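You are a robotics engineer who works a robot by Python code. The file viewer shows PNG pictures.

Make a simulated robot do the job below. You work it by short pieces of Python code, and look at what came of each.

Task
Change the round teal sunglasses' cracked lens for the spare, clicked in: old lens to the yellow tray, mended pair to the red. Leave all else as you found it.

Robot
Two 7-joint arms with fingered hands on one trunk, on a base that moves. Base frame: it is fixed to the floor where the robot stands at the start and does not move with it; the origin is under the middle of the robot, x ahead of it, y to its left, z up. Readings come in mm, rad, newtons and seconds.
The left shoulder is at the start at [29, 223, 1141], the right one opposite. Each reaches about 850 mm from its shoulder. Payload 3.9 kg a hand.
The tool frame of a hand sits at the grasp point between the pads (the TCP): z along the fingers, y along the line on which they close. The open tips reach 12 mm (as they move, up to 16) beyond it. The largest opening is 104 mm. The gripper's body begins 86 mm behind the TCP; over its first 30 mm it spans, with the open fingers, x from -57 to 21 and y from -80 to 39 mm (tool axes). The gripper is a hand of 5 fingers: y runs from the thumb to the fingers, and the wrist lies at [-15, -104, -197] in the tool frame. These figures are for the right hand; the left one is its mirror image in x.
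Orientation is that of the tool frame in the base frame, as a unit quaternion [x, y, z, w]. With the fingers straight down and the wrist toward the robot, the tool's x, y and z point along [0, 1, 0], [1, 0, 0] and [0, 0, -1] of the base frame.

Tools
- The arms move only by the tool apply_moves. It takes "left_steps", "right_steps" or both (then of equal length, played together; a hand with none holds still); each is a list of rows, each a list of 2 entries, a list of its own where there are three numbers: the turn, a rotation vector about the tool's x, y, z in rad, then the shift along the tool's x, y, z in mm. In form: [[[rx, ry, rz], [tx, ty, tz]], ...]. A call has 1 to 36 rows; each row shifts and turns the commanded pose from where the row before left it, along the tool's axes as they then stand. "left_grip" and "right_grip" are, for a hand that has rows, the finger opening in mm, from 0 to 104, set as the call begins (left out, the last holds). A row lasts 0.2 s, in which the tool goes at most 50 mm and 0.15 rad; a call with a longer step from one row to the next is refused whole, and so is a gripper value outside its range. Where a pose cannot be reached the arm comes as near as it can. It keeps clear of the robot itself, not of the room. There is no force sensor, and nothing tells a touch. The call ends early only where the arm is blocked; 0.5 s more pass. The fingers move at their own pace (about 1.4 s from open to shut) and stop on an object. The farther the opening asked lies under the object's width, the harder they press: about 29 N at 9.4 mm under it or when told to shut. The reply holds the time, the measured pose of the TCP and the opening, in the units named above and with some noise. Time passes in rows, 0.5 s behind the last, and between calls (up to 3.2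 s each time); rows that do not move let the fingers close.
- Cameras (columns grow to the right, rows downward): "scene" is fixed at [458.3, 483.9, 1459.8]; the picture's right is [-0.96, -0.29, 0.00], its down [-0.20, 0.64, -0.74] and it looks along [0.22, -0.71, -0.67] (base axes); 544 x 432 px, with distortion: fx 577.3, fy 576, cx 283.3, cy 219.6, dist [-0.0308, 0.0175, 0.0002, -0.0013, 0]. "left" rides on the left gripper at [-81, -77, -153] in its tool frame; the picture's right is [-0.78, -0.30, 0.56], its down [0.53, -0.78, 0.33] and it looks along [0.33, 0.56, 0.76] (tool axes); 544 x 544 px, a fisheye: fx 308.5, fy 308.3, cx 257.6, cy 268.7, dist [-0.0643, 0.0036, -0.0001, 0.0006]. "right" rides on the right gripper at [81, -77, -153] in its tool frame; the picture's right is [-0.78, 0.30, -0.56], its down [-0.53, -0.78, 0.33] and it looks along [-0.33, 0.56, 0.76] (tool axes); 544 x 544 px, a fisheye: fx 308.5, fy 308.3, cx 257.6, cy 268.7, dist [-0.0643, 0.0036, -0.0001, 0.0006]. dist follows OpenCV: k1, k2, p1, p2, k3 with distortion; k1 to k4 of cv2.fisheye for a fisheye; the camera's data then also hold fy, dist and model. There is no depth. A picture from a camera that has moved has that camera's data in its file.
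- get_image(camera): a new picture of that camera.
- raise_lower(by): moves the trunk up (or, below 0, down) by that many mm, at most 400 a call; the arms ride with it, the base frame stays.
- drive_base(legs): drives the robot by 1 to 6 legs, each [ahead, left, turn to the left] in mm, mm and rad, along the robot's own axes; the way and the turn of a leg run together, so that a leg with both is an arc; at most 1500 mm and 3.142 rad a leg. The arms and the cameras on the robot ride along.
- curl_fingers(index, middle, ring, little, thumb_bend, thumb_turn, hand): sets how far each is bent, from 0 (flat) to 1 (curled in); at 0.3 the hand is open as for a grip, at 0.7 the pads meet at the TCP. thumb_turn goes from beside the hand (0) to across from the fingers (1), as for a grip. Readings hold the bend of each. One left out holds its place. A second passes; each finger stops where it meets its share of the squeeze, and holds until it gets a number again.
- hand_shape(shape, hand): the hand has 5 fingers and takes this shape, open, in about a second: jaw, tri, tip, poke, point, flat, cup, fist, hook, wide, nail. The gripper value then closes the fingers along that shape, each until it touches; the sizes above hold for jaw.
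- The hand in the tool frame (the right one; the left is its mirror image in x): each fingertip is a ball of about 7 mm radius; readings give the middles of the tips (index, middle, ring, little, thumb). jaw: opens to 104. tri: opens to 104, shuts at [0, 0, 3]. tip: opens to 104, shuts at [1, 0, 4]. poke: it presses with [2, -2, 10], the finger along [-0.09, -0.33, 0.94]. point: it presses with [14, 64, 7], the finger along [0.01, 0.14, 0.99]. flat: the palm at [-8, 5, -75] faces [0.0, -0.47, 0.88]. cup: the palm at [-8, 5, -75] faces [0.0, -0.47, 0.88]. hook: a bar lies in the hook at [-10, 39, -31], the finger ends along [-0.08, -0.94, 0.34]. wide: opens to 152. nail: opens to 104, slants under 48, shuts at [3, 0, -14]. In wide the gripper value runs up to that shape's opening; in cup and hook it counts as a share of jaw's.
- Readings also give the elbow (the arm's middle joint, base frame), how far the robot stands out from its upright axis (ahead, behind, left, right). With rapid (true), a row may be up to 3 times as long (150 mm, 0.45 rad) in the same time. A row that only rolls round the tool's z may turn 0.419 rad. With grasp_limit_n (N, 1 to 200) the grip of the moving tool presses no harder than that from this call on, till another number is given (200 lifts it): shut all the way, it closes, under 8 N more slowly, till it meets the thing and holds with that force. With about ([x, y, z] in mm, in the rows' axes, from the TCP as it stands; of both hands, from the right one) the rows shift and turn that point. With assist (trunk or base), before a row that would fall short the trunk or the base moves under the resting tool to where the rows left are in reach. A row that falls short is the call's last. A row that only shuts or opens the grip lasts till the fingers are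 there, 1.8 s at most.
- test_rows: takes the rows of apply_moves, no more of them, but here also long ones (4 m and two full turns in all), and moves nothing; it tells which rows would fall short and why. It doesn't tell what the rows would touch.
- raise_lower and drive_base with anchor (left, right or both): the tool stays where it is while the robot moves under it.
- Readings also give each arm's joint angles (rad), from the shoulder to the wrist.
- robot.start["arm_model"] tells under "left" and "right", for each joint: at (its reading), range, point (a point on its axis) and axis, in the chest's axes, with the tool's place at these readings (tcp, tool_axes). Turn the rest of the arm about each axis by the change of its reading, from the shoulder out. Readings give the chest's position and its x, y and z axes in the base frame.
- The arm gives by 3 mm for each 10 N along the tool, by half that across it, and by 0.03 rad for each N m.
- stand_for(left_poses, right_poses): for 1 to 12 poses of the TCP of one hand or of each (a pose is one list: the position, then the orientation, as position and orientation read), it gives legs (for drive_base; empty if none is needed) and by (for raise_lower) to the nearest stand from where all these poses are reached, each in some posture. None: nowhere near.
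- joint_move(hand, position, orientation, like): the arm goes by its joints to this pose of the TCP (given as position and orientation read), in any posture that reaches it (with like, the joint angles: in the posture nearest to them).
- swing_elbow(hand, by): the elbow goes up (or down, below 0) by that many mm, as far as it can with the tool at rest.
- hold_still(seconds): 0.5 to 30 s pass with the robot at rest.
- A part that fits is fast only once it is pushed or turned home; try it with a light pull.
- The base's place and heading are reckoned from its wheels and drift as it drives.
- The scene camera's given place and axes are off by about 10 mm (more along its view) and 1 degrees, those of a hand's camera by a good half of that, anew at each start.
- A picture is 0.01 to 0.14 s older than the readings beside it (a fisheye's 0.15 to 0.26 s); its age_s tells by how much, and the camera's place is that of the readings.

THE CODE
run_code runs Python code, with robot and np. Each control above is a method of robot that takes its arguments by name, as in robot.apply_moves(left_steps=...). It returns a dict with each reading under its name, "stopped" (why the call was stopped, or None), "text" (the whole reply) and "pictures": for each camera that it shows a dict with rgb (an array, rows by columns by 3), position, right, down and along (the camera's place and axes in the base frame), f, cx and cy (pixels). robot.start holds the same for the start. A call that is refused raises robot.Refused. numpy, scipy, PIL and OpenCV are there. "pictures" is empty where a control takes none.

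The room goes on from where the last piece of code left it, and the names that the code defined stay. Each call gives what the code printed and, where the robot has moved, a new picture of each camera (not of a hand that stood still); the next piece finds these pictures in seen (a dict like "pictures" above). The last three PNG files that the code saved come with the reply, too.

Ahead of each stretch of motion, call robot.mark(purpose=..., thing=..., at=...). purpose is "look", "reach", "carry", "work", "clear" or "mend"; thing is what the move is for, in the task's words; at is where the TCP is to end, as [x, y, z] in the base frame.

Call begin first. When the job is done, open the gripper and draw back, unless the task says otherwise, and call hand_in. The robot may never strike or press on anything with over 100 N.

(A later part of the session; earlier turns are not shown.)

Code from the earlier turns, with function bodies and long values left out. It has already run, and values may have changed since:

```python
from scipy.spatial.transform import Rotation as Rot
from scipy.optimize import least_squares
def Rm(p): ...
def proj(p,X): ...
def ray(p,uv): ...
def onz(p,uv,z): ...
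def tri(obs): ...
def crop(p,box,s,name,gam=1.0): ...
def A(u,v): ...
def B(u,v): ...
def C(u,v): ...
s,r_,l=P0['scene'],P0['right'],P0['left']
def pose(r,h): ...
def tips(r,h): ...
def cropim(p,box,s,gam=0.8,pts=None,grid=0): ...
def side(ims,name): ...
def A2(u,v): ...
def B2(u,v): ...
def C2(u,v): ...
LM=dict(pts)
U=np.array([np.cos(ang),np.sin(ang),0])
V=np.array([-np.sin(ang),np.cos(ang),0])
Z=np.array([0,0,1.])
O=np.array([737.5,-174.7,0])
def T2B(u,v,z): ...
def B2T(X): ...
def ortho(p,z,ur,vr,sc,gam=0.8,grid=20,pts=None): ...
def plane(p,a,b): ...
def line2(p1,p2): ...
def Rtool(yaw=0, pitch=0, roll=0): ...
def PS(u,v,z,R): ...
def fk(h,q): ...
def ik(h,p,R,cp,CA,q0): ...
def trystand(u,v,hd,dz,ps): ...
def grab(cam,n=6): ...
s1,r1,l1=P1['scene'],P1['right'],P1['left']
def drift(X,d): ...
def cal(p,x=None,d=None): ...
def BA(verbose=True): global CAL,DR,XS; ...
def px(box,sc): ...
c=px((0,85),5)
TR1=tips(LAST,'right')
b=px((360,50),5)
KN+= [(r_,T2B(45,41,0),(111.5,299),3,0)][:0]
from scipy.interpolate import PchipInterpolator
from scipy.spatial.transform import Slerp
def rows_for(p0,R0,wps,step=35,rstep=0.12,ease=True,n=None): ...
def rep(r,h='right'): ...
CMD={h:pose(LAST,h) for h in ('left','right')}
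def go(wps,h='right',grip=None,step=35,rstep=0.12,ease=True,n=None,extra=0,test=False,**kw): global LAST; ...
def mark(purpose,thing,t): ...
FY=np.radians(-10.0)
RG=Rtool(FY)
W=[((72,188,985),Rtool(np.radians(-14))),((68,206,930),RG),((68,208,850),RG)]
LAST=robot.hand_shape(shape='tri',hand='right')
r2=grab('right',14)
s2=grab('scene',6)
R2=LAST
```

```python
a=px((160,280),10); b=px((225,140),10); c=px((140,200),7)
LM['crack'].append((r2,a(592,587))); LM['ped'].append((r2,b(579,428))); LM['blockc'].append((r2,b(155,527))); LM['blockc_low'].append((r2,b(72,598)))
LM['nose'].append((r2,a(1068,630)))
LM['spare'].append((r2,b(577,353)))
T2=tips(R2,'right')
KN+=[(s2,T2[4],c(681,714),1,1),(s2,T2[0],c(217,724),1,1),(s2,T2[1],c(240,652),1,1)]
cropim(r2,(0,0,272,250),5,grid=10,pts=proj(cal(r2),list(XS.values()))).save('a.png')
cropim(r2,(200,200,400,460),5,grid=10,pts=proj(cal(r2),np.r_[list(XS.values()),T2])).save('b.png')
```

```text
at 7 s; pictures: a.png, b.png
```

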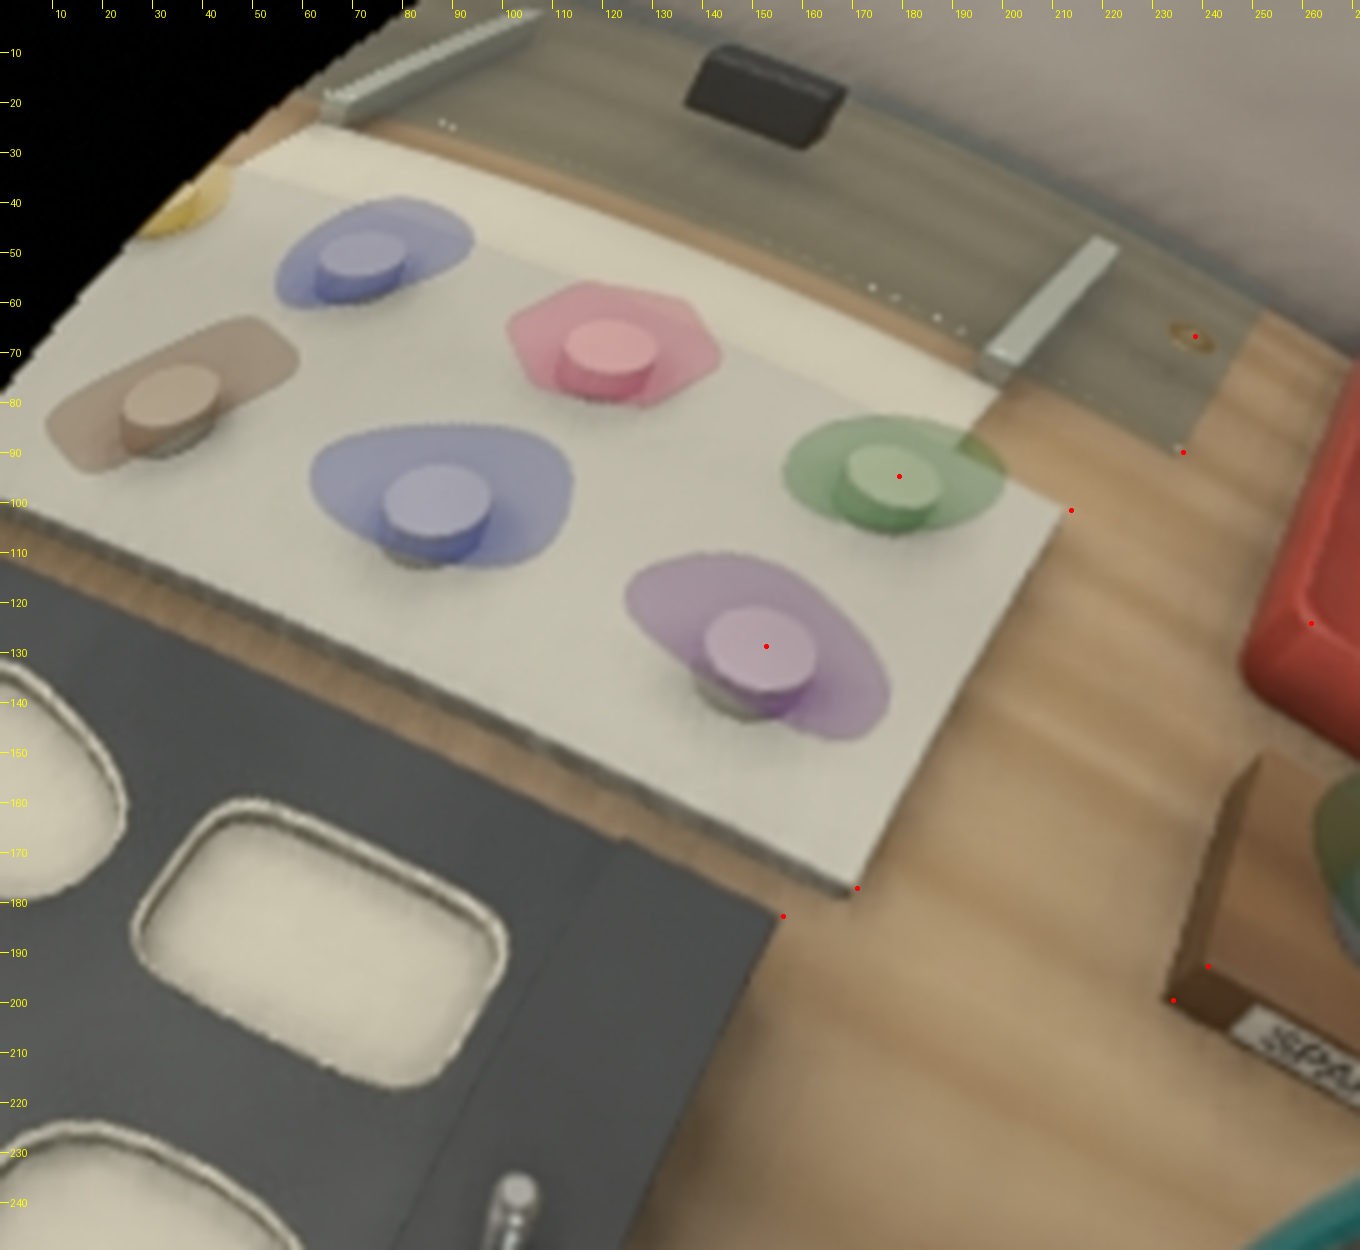

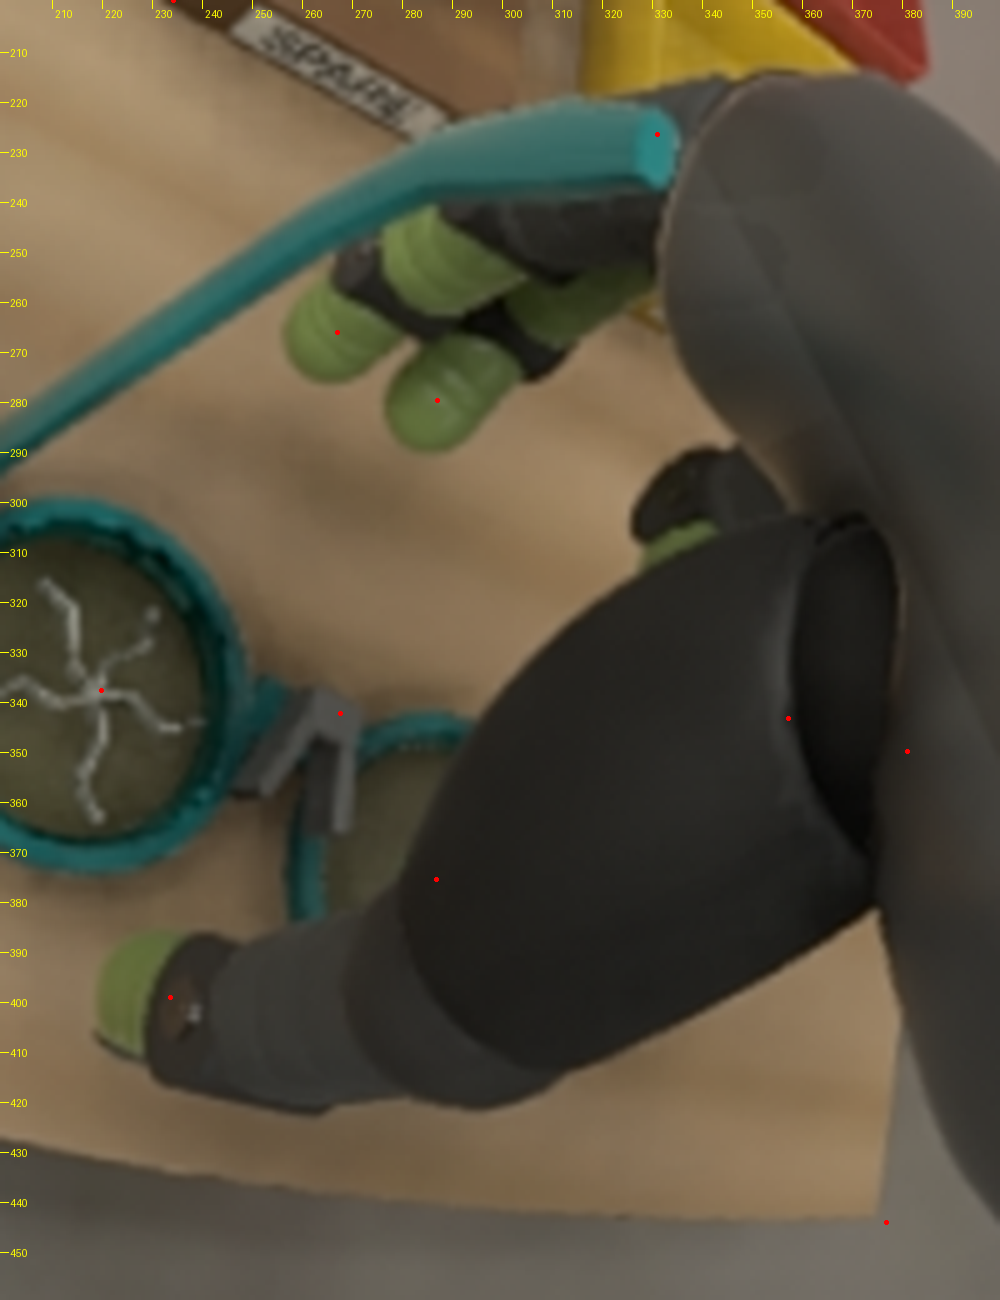

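```python
a=px((0,0),5); b=px((200,200),5)
for n,uv in dict(sheet1=a(853,886),sheet2=a(1065,510),mat1=a(780,915),pegG=a(894,477),pegP=a(760,648),knob=a(1191,336),glassc=a(1178,456),tipL=b(656,152),corner=b(877,1216)).items(): LM[n].append((r2,uv))
KN+=[(r2,T2[0],b(331,337),1,1),(r2,T2[1],b(431,406),1,1)]
BA()
def circ(cu,cv,z,rad,n=72):
    t=np.linspace(0,2*np.pi,n,endpoint=False); return np.array([T2B(cu+rad*np.cos(x),cv+rad*np.sin(x),z) for x in t])
side([ortho(p,805.5,(35,105),(175,255),8,grid=10,gam=0.6) for p in (r1,r2)],'a.png')
side([ortho(p,805.5,(35,105),(175,255),8,grid=10,gam=0.6) for p in (s1,r_)],'b.png')
```

```text
scene [0.4  1.38 0.25] [ 11.84   1.42 -23.3 ]
left [-0.72  0.23  0.46] [ 3.63 -1.11 -7.75]
right [-0.38  0.46  0.22] [ 0.53 -0.3   2.29]
drift [-4.36  1.42 -0.01]
crack [ 67.88 210.41 801.28] [0.8 0.6 1.4] [[-0.2, -0.0], [-0.8, 0.2], [0.6, -0.7], [-0.0, -0.2], [-0.1, -0.0]]
tipL [ 68.77 244.79 946.49] [0.7 0.6 0.9] [[0.2, -0.4], [-0.3, -0.3], [1.1, -0.8], [0.7, 0.3], [-0.4, -0.4]]
tipR [ 44.61 113.03 946.66] [0.9 0.7 1.1] [[0.5, -0.3], [-0.2, 0.2], [0.7, -0.9], [-0.3, -0.8]]
corner [ -0.48   1.14 798.57] [1.2 1.3 1.5] [[-0.0, -0.1], [-0.6, 0.0], [-0.3, -0.4], [0.3, 0.3]]
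lensR [ 55.52 143.95 799.74] [1.2 1.  1.7] [[-0.2, -0.2], [-0.3, 0.3], [-0.1, -0.1]]
spare [231.2  195.75 826.55] [1.1 0.6 1.2] [[0.2, 0.3], [0.2, 0.1], [-0.0, 0.4], [-0.1, -0.1], [0.4, -0.1]]
blockc [193.39 227.71 813.26] [1.1 0.6 1.3] [[0.3, -0.1], [-0.2, -0.2], [-1.6, 0.3], [0.1, -0.3], [0.1, 0.5]]
blockc_low [194.45 228.02 799.44] [1.4 0.7 1.5] [[-0.4, 0.4], [-0.3, -0.5], [0.5, 1.0], [0.7, 0.2]]
nose [ 72.85 177.27 814.23] [0.9 0.7 1.3] [[-0.1, 0.2], [-0.6, -0.0], [-0.2, -0.2], [0.4, 0.1], [0.0, 0.0]]
sheet1 [179.68 289.17 803.74] [0.9 0.6 1.2] [[0.0, -0.0], [-0.1, -0.3], [-0.0, -0.5], [-0.4, -0.5], [0.0, 0.0], [-0.1, 0.6]]
sheet2 [312.31 289.31 804.87] [1.3 0.7 1.3] [[0.2, 0.0], [0.2, -0.4], [0.2, 0.6], [0.6, 0.2], [-0.6, 0.8], [0.3, 0.1]]
mat1 [156.33 298.24 817.33] [1.1 0.6 1.5] [[0.0, 0.3], [0.3, -0.9], [-0.0, -0.3], [-0.2, 0.3]]
mat2 [ 19.62 299.26 815.71] [1.7 1.1 2.8] [[-0.6, 0.5], [-0.2, -0.6]]
pegG [278.83 325.75 813.68] [1.1 0.6 1.1] [[0.2, 0.2], [0.3, -0.3], [0.3, 0.0], [0.0, 0.0], [-0.3, 0.2], [0.1, 0.0]]
pegP [212.47 326.   813.27] [1.  0.6 1.1] [[0.1, 0.0], [0.0, -0.6], [0.0, -0.4], [-0.1, 0.5], [0.2, 0.1]]
clampU [300.93 -42.61 908.74] [3.4 2.6 2.6] [[0.1, -0.3], [-0.1, 0.5]]
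clampL [298.84 -36.59 870.09] [3.5 2.7 2.8] [[-0.0, 0.0], [0.0, -0.1]]
ped [225.02 192.62 823.34] [1.2 0.6 1.2] [[-0.2, 0.2], [0.2, -0.1], [-0.2, 0.0], [0.0, 0.6], [0.1, -0.1]]
knob [407.66 287.3  817.4 ] [1.5 0.9 1.5] [[-0.1, 0.0], [-0.2, 0.0], [0.2, 0.1]]
glassc [346.7  273.17 814.14] [1.3 0.8 1.4] [[-0.2, 0.1], [-0.0, 0.3], [0.2, -0.1]]
redin [472.89  31.25 811.17] [2.8 1.3 2.3] [[-0.0, -0.1], [-0.1, 0.1], [-0.0, 0.0]]
redtopL [291.51 231.38 823.89] [1.3 1.2 2.3] [[-0.1, 0.0], [-0.4, 2.4], [-1.0, -0.7]]
[[1.7, -0.2], [-1.4, -1.0], [0.0, 0.8], [0.3, 2.1], [0.8, 1.2], [1.1, 0.0], [0.4, -0.3], [-0.6, 1.6], [0.1, -0.4], [0.1, 0.2], [-0.1, -0.1], [-0.3, 1.2], [0.2, 0.6], [0.2, 0.6], [-0.6, -0.7], [0.4, -0.2], [-0.3, 0.2], [0.4, -0.6], [0.4, -0.8]]
at 7 s; pictures: a.png, b.png
```

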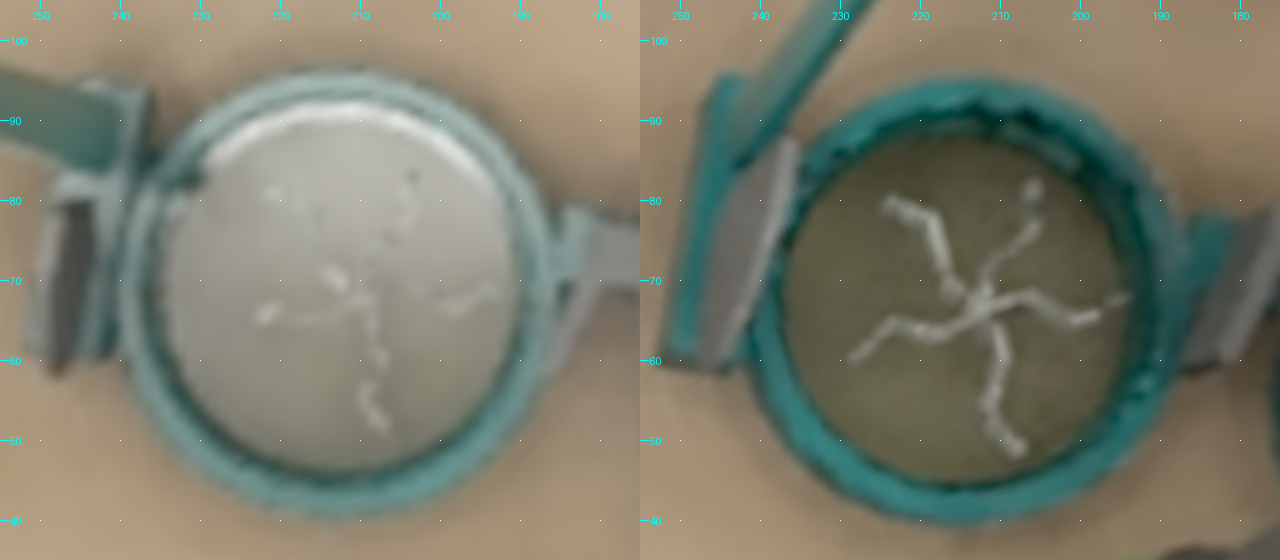

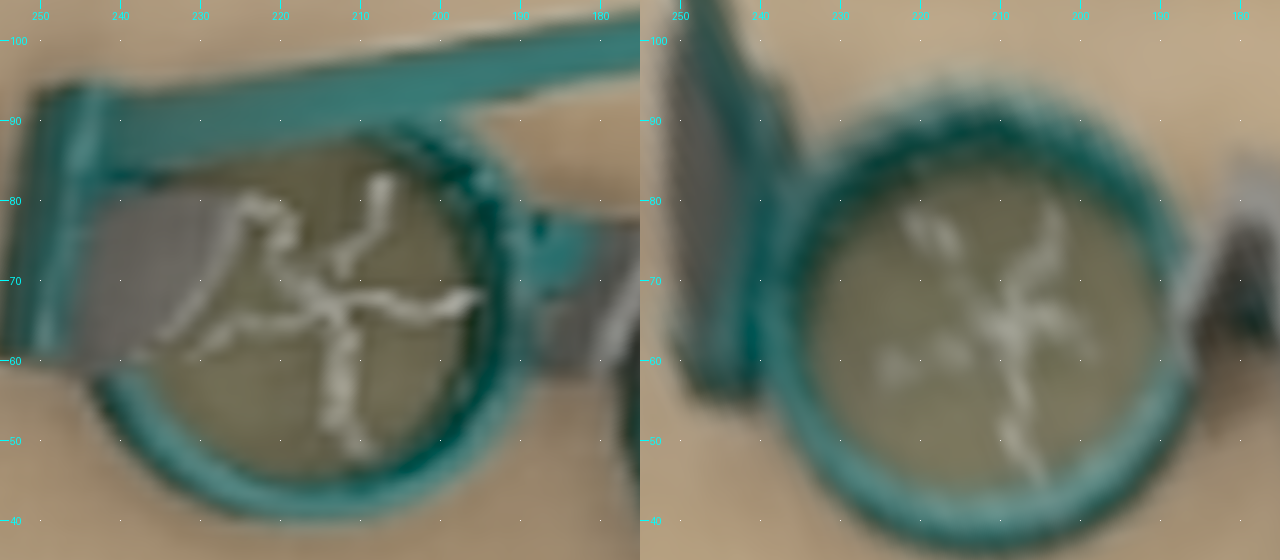

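```python
qs=cal(s1)
def onv(q,uv,v):
    d=ray(q,uv); c=B2T(q['position']); dd=np.array([d@U,d@V,d[2]]); return c+dd*(v-c[1])/dd[1]
for uv in [(401,103),(398,97),(403,81),(432,78),(520,97)]: print(uv,onv(qs,uv,-65).round(),onv(qs,uv,-30).round())
cropim(s1,(280,40,544,230),4,gam=0.6,grid=20).save('a.png')
cropim(s2,(280,40,544,230),4,gam=0.6,grid=20).save('b.png')
print(Rtool(np.radians(-95),0,np.radians(25)).T@np.c_[U,V,Z])
LEAN=np.radians(25)
RL=Rtool(np.radians(-95),0,LEAN)
print('left cam at',B2T(T2B(231,196,830)+RL@np.array([-81,-77,-153])),'wrist',B2T(T2B(231,196,830)+RL@np.array([15,-104,-197])))
WL=[((262,260,925),Rtool(np.radians(-85),0,LEAN*0.9)),((232,197,862),RL)]
go(WL,h='left',test=True)
```

```text
(401, 103) [-263.  -65.  979.] [-252.  -30. 1000.]
(398, 97) [-257.  -65.  990.] [-246.  -30. 1011.]
(403, 81) [-261.  -65. 1019.] [-250.  -30. 1039.]
(432, 78) [-308.  -65. 1021.] [-295.  -30. 1041.]
(520, 97) [-464.  -65.  978.] [-444.  -30.  999.]
[[ 0.9  -0.08  0.42]
 [-0.09 -1.    0.  ]
 [ 0.42 -0.04 -0.91]]
left cam at [100.16 284.74 934.43] wrist [ 170.67  305.68 1014.88]
[[333. 496. 991.]
 [330. 484. 991.]
 [328. 469. 990.]
 [324. 452. 988.]
 [320. 433. 986.]
 [314. 412. 982.]
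 [308. 389. 976.]
 [301. 366. 969.]
 [294. 343. 961.]
 [285. 319. 952.]
 [277. 297. 942.]
 [268. 275. 932.]
 [260. 255. 922.]
 [252. 237. 908.]
 [244. 221. 891.]
 [238. 208. 875.]
 [232. 197. 862.]]
every row is in reach
left fingertips at the last pose, as now bent (base frame): [[887.0, 41.0, 858.0], [902.0, 45.0, 864.0], [916.0, 48.0, 875.0], [920.0, 53.0, 899.0], [855.0, 154.0, 861.0]]
at 7 s; pictures: scene, a.png, b.png
```

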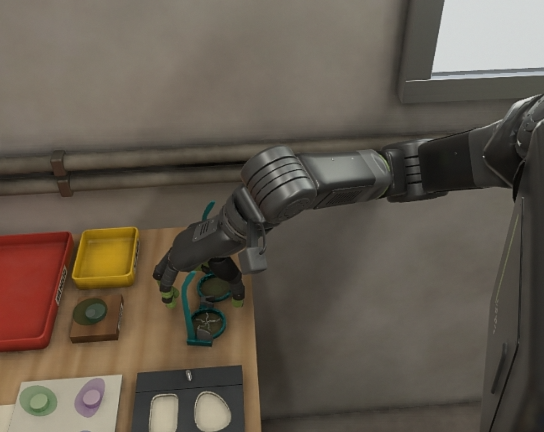

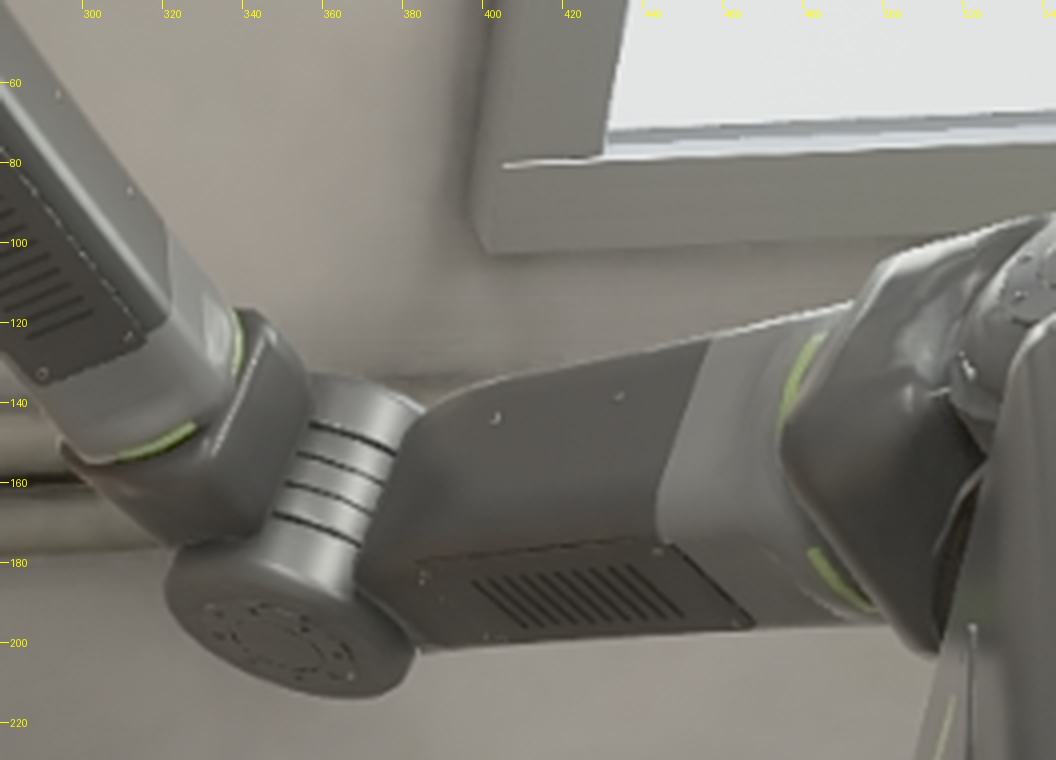

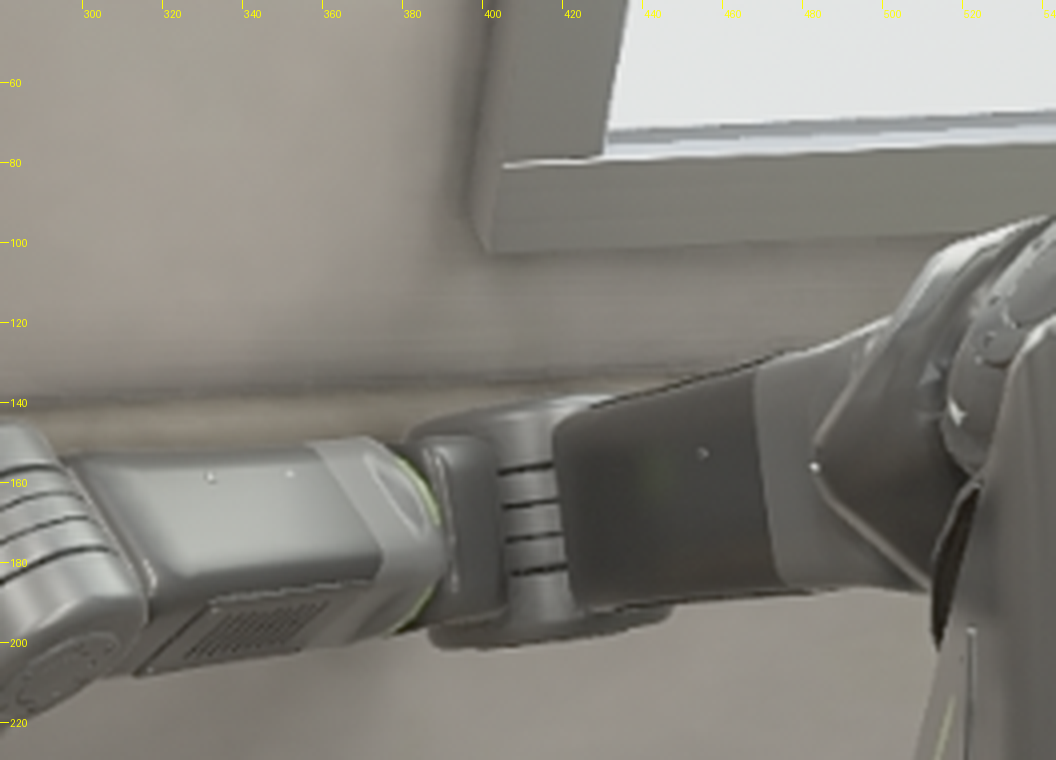

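```python
RL=Rtool(np.radians(-100),0,LEAN)
WL=[((258,255,920),Rtool(np.radians(-90),0,LEAN*0.9)),((231,196,852),RL)]
mark('reach','spare lens',(231,196,852))
LAST=robot.hand_shape(shape='tip',hand='left'); rep(LAST,'left')
CMD['left']=pose(LAST,'left')
r=go(WL,h='left',grip=64,rstep=0.135); rep(r)
```

```text
stopped None | t 8.0 left T [332.97 496.37 990.7 ] yaw -23.0 z [-0.003, 0.001, -1.0] open 97.6 elbow [105. 689. 958.] q [0.942, 0.333, -0.215, 1.749, 0.387, -1.894, 0.272]
  tips [[0.1, 58.8, 1.3], [9.1, -3.0, -41.4], [24.6, -7.9, -49.6], [36.1, -8.7, -54.8], [-0.2, -59.4, 2.4]] bend [0.31, 0.9, 0.92, 0.92, 0.33, 0.97]
stopped None | t 12.8 left T [231.27 196.15 853.8 ] yaw -100.1 z [0.415, -0.077, -0.907] open 64.0 elbow [ 86. 586. 961.] q [1.016, 0.07, -0.906, 1.318, 0.726, -1.121, -0.592]
  tips [[0.3, 39.4, 3.6], [9.0, -3.9, -47.1], [24.7, -6.7, -54.6], [35.5, -7.2, -62.2], [0.2, -39.3, 3.2]] bend [0.45, 0.93, 0.95, 0.96, 0.46, 1.0]
  err [0.27 0.15 1.8 ] rot [-0.2  -0.02 -0.07]
stopped None | t 12.8 right T [ 66.01 205.3  852.2 ] yaw -10.0 z [-0.001, 0.002, -1.0] open 75.6 elbow [-263.   45.  927.] q [0.677, 0.649, -0.77, 2.196, 0.518, -1.571, 0.763]
  tips [[9.4, 45.1, 4.4], [-8.5, 45.4, 4.3], [-25.4, -7.3, -54.5], [-36.8, -7.7, -61.9], [0.6, -45.7, 2.6]] bend [0.41, 0.41, 0.95, 0.96, 0.42, 0.99]
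at 13 s; pictures: scene, left
```

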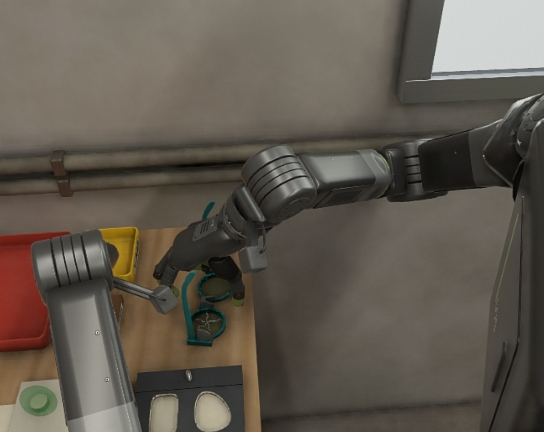

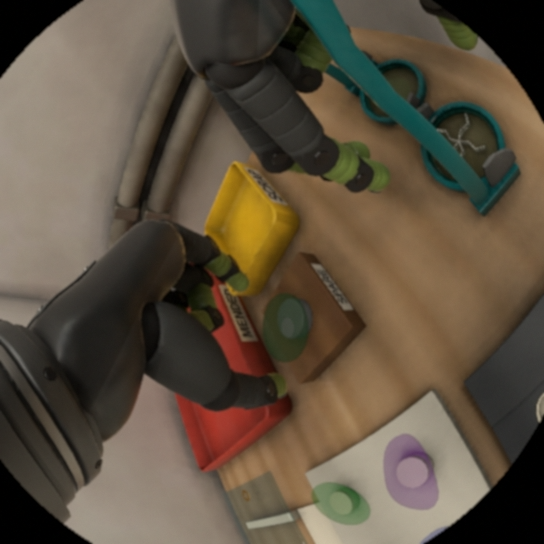

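```python
l3=grab('left',8); r3=grab('right',8); R3=LAST; TL3=tips(R3,'left'); TR3=tips(R3,'right')
sp=B2T(XS['spare'])
ptsL=np.r_[list(XS.values()),TL3[[0,4]],TR3[[0,1,4]],circ(sp[0],sp[1],sp[2],23.8,24)]
cropim(l3,(200,240,380,410),7,grid=10,pts=proj(cal(l3),ptsL)).save('a.png')
cropim(r3,(200,90,340,230),8,grid=10,pts=proj(cal(r3),ptsL)).save('b.png')
cropim(l3,(290,10,544,530),2.5,grid=10,pts=proj(cal(l3),ptsL)).save('c.png')
```

```text
at 13 s; pictures: a.png, b.png, c.png
```

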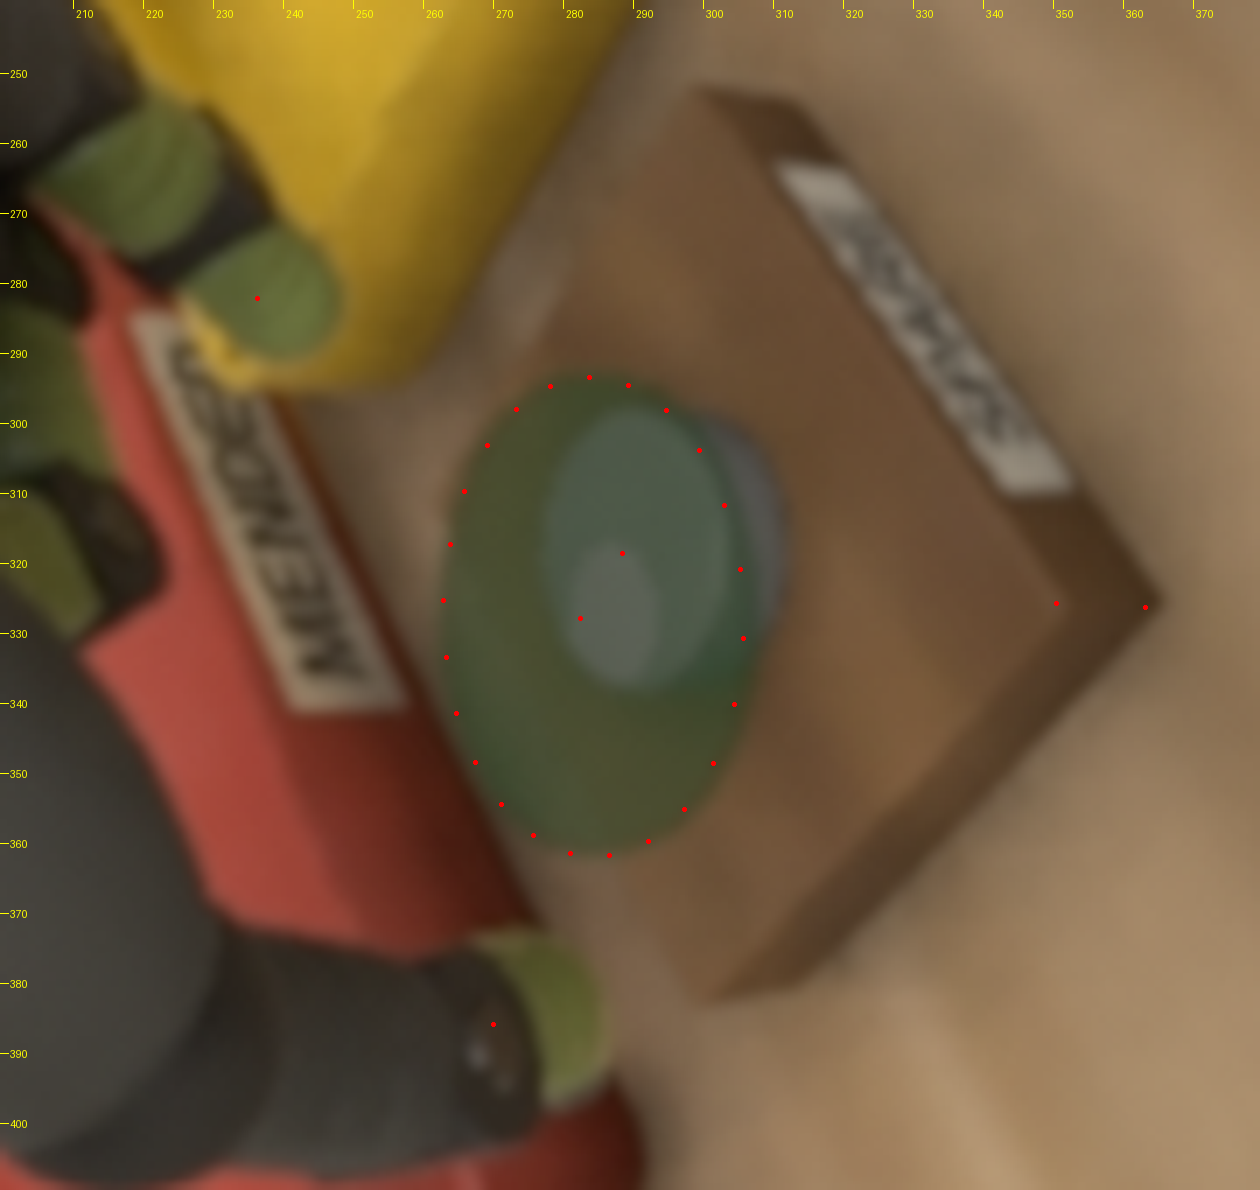

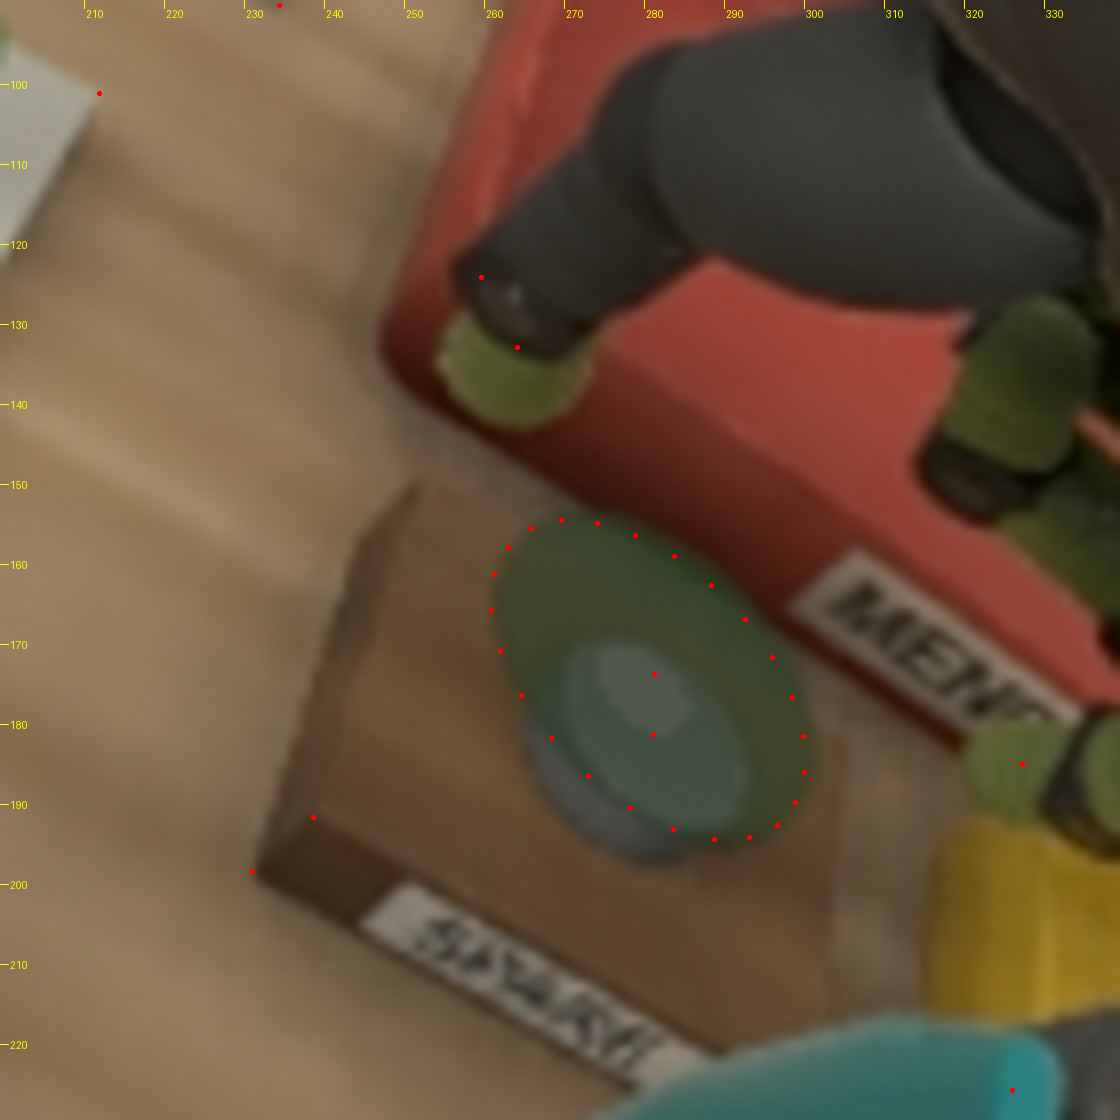

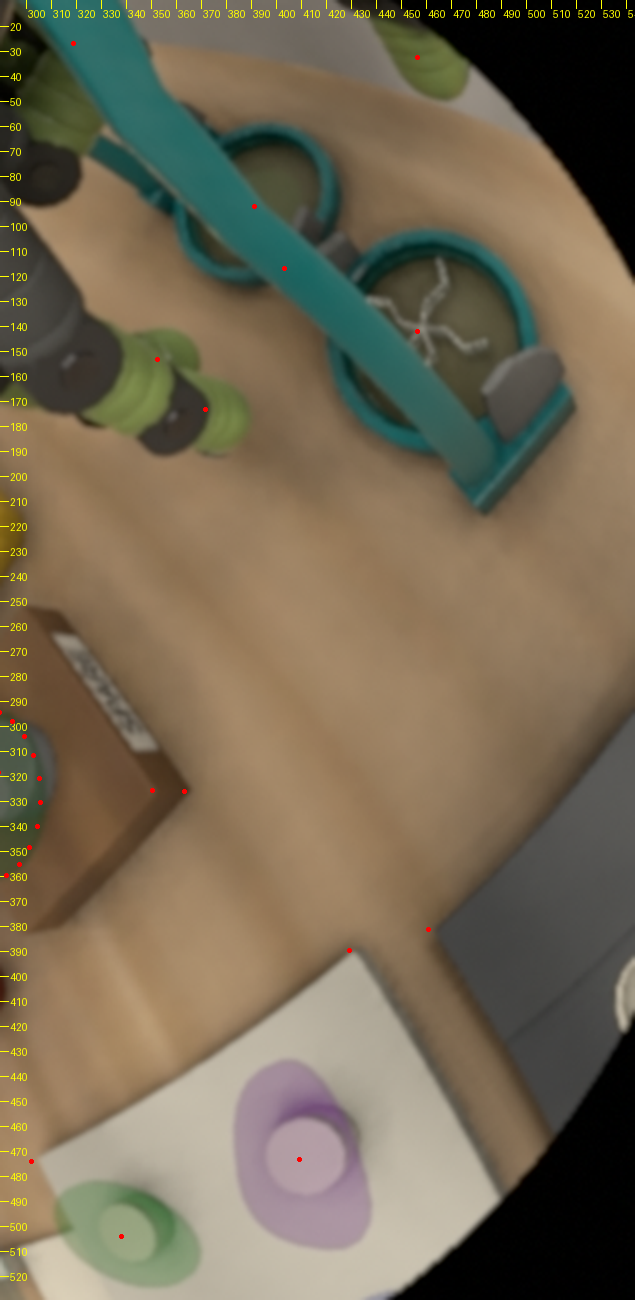

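```python
a=px((200,240),7); b=px((200,90),8); c=px((290,10),2.5)
for n,uv in dict(ped=a(636,549),blockc=a(1068,606),blockc_low=a(1163,602),crack=c(420,328),sheet1=c(353,949),sheet2=c(36,1158),pegP=c(305,1156),pegG=c(127,1232),mat1=c(435,928)).items(): LM[n].append((l3,uv))
KN+=[(l3,TL3[0],a(274,298),1,1),(l3,TL3[4],a(516,1018),1.5,1),(l3,TR3[0],c(215,413),1.5,1),(r3,TL3[4],b(516,350),1,1),(r3,TL3[0],b(1024,768),1,1)]
BA()
from scipy.ndimage import map_coordinates
def circ3(c,tilt,rad,t):
    R=Rot.from_rotvec(tilt[0]*U+tilt[1]*V).as_matrix()
    return T2B(*c)+(rad*(np.cos(t)[:,None]*U+np.sin(t)[:,None]*V))@R.T
def edgefit(views,c0,rad,feat,tilt0=(0,0),w=3.0,free_tilt=False,free_r=False,arcs=None,it=3,show=None,sign=1,minG=1.0,fixz=False):
    x=np.r_[c0,tilt0,rad].astype(float); T=np.radians(np.arange(0,360,5.))
    for k in range(it):
        E=[]
        for vi,p in enumerate(views):
            q=cal(p); t=T
            if arcs is not None and arcs[vi] is not None: t=np.radians(np.concatenate([np.arange(a0,a1,5.) for a0,a1 in arcs[vi]]))
            uv=proj(q,circ3(x[:3],x[3:5],x[5],t)); tg=proj(q,circ3(x[:3],x[3:5],x[5],t+.01))-uv
            n=np.c_[tg[:,1],-tg[:,0]]; n/=np.linalg.norm(n,axis=1)[:,None]
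            n*=np.sign(np.sum(n*(uv-proj(q,T2B(*x[:3]))),1))[:,None]
            F=feat(q.get('f32',q['rgb'].astype(np.float32))); ss=np.arange(-w,w+.01,.1)
            def smp(o): PP=uv[:,None]+n[:,None]*(ss+o)[None,:,None]; return map_coordinates(F,[PP[...,1],PP[...,0]],order=3,mode='nearest')
            G=sign*(smp(-.7)-smp(.7)); j=G.argmax(1); ok=(G.max(1)>minG)&(j>0)&(j<len(ss)-1)
            E.append((q,t[ok],(uv+n*ss[j][:,None])[ok],n[ok]))
        x0=x.copy()
        def f(y):
            r=[np.sum((proj(q,circ3(y[:3],y[3:5],y[5],t))-e)*n,1)/.3 for q,t,e,n in E if len(t)]
            return np.concatenate(r+[(y[3:5]-tilt0)*(2 if free_tilt else 1e4),[(y[5]-rad)*(.3 if free_r else 1e3),(y[2]-c0[2])*(1e3 if fixz else .05)]])
        o=least_squares(f,x,loss='cauchy',x_scale=[1,1,1,.02,.02,1]); x=o.x
    print('circle',x[:3],'tilt',np.degrees(x[3:5]),'r',round(x[5],2),'n',[len(e[1]) for e in E],'med',round(np.median(np.abs(o.fun))*.3,2))
    if show:
        ims=[]
        for (q,t,e,n),p in zip(E,views):
            uv=proj(q,circ3(x[:3],x[3:5],x[5],T)); lo=(uv.min(0)-10).astype(int); hi=(uv.max(0)+10).astype(int)
            ims.append(cropim(p,(*lo,*hi),int(480/max(hi-lo))+1,gam=.65,pts=uv[::2]))
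        side(ims,show)
    return x
def green(a): a=np.log(a+6); return 30*(a[...,1]-a[...,0])
x=edgefit([l3,r3,r1,s1],B2T(XS['spare']),23.8,green,free_r=True,free_tilt=True,show='a.png')
x=edgefit([l3,r3],B2T(XS['spare']),23.8,green,free_r=True,free_tilt=True)
SP=x[:3]
```

```text
scene [0.4  1.34 0.32] [ 11.39   1.09 -23.22]
left [-0.58  0.09  0.37] [ 1.9  -1.54 -8.64]
right [-0.37  0.5   0.26] [ 0.61 -0.34  1.52]
drift [-4.14  1.11 -0.  ]
crack [ 67.07 210.98 802.77] [0.6 0.5 1. ] [[-0.0, -0.3], [-0.9, -0.1], [0.7, -0.9], [-0.1, 0.1], [0.1, 0.2], [0.1, 0.5]]
tipL [ 68.41 245.14 947.09] [0.7 0.5 0.8] [[0.4, -0.5], [-0.3, -0.3], [1.5, -0.5], [0.8, 0.2], [-0.4, -0.4]]
tipR [ 44.37 113.4  947.17] [0.9 0.7 1. ] [[0.6, -0.4], [-0.2, 0.2], [0.9, -0.7], [-0.3, -1.0]]
corner [ -0.82   1.49 799.1 ] [1.1 1.3 1.3] [[0.0, -0.1], [-0.5, 0.0], [-0.5, -0.4], [0.3, 0.4]]
lensR [ 55.14 144.29 800.21] [1.1 0.9 1.5] [[-0.2, -0.2], [-0.3, 0.3], [-0.1, -0.1]]
spare [230.68 196.29 827.03] [1.  0.5 1.1] [[0.2, 0.2], [0.2, 0.1], [-0.0, 0.3], [-0.0, -0.0], [0.3, -0.1]]
blockc [193.18 228.31 813.77] [0.9 0.5 1.1] [[0.0, -0.0], [-0.2, -0.3], [-1.8, 0.3], [0.2, -0.5], [-0.0, 0.2], [0.1, -0.3]]
blockc_low [193.57 228.72 799.99] [1.1 0.5 1.4] [[-0.2, 0.5], [-0.5, -0.4], [0.6, 1.1], [0.4, 0.4], [-0.2, 0.1]]
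nose [ 72.41 177.7  814.83] [0.8 0.6 1.2] [[-0.0, 0.2], [-0.7, -0.1], [-0.2, -0.2], [0.4, 0.1], [-0.0, 0.0]]
sheet1 [179.19 289.66 804.44] [0.7 0.4 1. ] [[-0.1, -0.0], [-0.1, -0.5], [-0.0, -0.6], [-0.3, -0.6], [-0.1, -0.2], [-0.1, 0.4], [0.2, -0.1]]
sheet2 [311.75 289.62 805.2 ] [1.  0.6 1. ] [[0.1, -0.0], [0.3, -0.4], [0.2, 0.4], [0.8, 0.3], [-0.4, 0.7], [0.4, 0.2], [0.0, 0.3]]
mat1 [155.56 298.95 818.21] [0.8 0.4 1.3] [[0.2, 0.4], [0.1, -1.0], [0.0, -0.2], [-0.5, 0.1], [-0.2, -0.1]]
mat2 [ 19.42 299.65 816.04] [1.6 1.  2.6] [[-0.6, 0.5], [-0.2, -0.6]]
pegG [278.27 326.1  813.93] [0.8 0.5 0.9] [[0.1, 0.2], [0.4, -0.2], [0.4, -0.0], [0.2, 0.2], [-0.1, 0.2], [0.2, 0.2], [-0.1, 0.4]]
pegP [211.91 326.44 813.74] [0.7 0.4 0.9] [[0.0, 0.1], [0.0, -0.6], [0.1, -0.4], [-0.1, 0.4], [0.1, 0.1], [0.0, 0.0]]
clampU [300.73 -42.34 908.53] [3.4 2.6 2.5] [[0.0, -0.3], [-0.1, 0.4]]
clampL [298.63 -36.42 869.79] [3.5 2.6 2.7] [[-0.0, 0.1], [0.0, -0.1]]
ped [224.38 193.14 823.84] [1.  0.5 1. ] [[-0.1, 0.1], [0.2, -0.1], [-0.1, -0.1], [0.0, 0.7], [0.0, 0.0], [-0.1, 0.1]]
knob [407.33 287.91 817.68] [1.3 0.8 1.3] [[-0.1, 0.1], [-0.1, 0.0], [0.2, 0.1]]
glassc [346.27 273.75 814.52] [1.1 0.7 1.2] [[-0.1, 0.1], [0.0, 0.3], [0.2, -0.2]]
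redin [472.47  31.76 811.04] [2.6 1.2 2.2] [[-0.1, -0.1], [-0.1, 0.3], [-0.2, -0.1]]
redtopL [290.97 231.99 824.59] [1.2 1.1 2.2] [[-0.1, 0.1], [-0.4, 2.3], [-1.2, -0.7]]
[[1.8, -0.1], [-1.4, -1.0], [-0.0, 0.8], [0.4, 1.4], [2.4, 1.1], [2.7, -0.1], [2.0, -0.4], [1.8, 0.7], [-0.0, -0.2], [-0.1, 0.3], [-0.4, -0.1], [-0.3, 1.2], [0.2, 0.6], [0.2, 0.5], [-0.8, -0.6], [0.2, -0.2], [-0.4, 0.2], [0.5, -0.6], [0.4, -0.9], [-0.7, -0.2], [-0.9, 0.3], [-1.8, -0.6], [0.4, -0.1], [-0.2, -0.2]]
circle [230.47 196.43 828.1 ] tilt [-0.84 -4.79] r 23.04 n [67, 68, 72, 72] med 0.3
circle [231.35 195.57 827.37] tilt [-0.71 -3.96] r 23.73 n [67, 67] med 0.21
at 13 s; pictures: a.png
```

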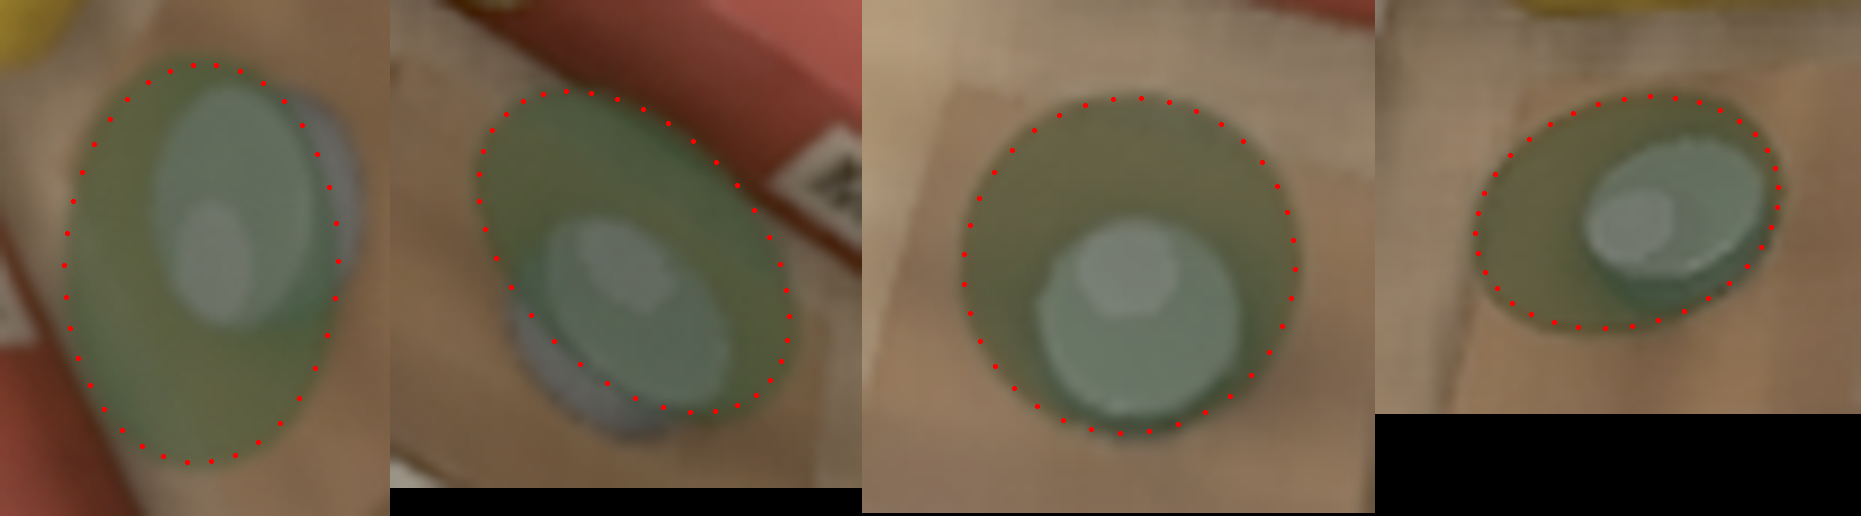

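```python
def teal(a): a=np.log(a+6); return 30*(a[...,1]+a[...,2]-2*a[...,0])/2
# angles: 0=+U, 90=+V ; outer silhouette of the ring
x=edgefit([l3,r3,r1],(68,213,802),27.7,teal,free_r=True,arcs=[[(-60,15),(140,250)],[(-55,45),(125,235)],[(-55,50),(125,235)]],show='a.png')
x=edgefit([l3,r3],(68,213,802),27.7,teal,free_r=True,arcs=[[(-60,15),(140,250)],[(-55,45),(125,235)]])
cropim(l3,(400,85,530,220),8,gam=0.6,grid=10).save('b.png')
```

```text
circle [ 67.27 213.77 804.53] tilt [-0.  0.] r 27.72 n [37, 42, 43] med 0.29
circle [ 67.22 213.95 804.67] tilt [-0.  0.] r 27.69 n [37, 42] med 0.21
at 13 s; pictures: a.png, b.png
```

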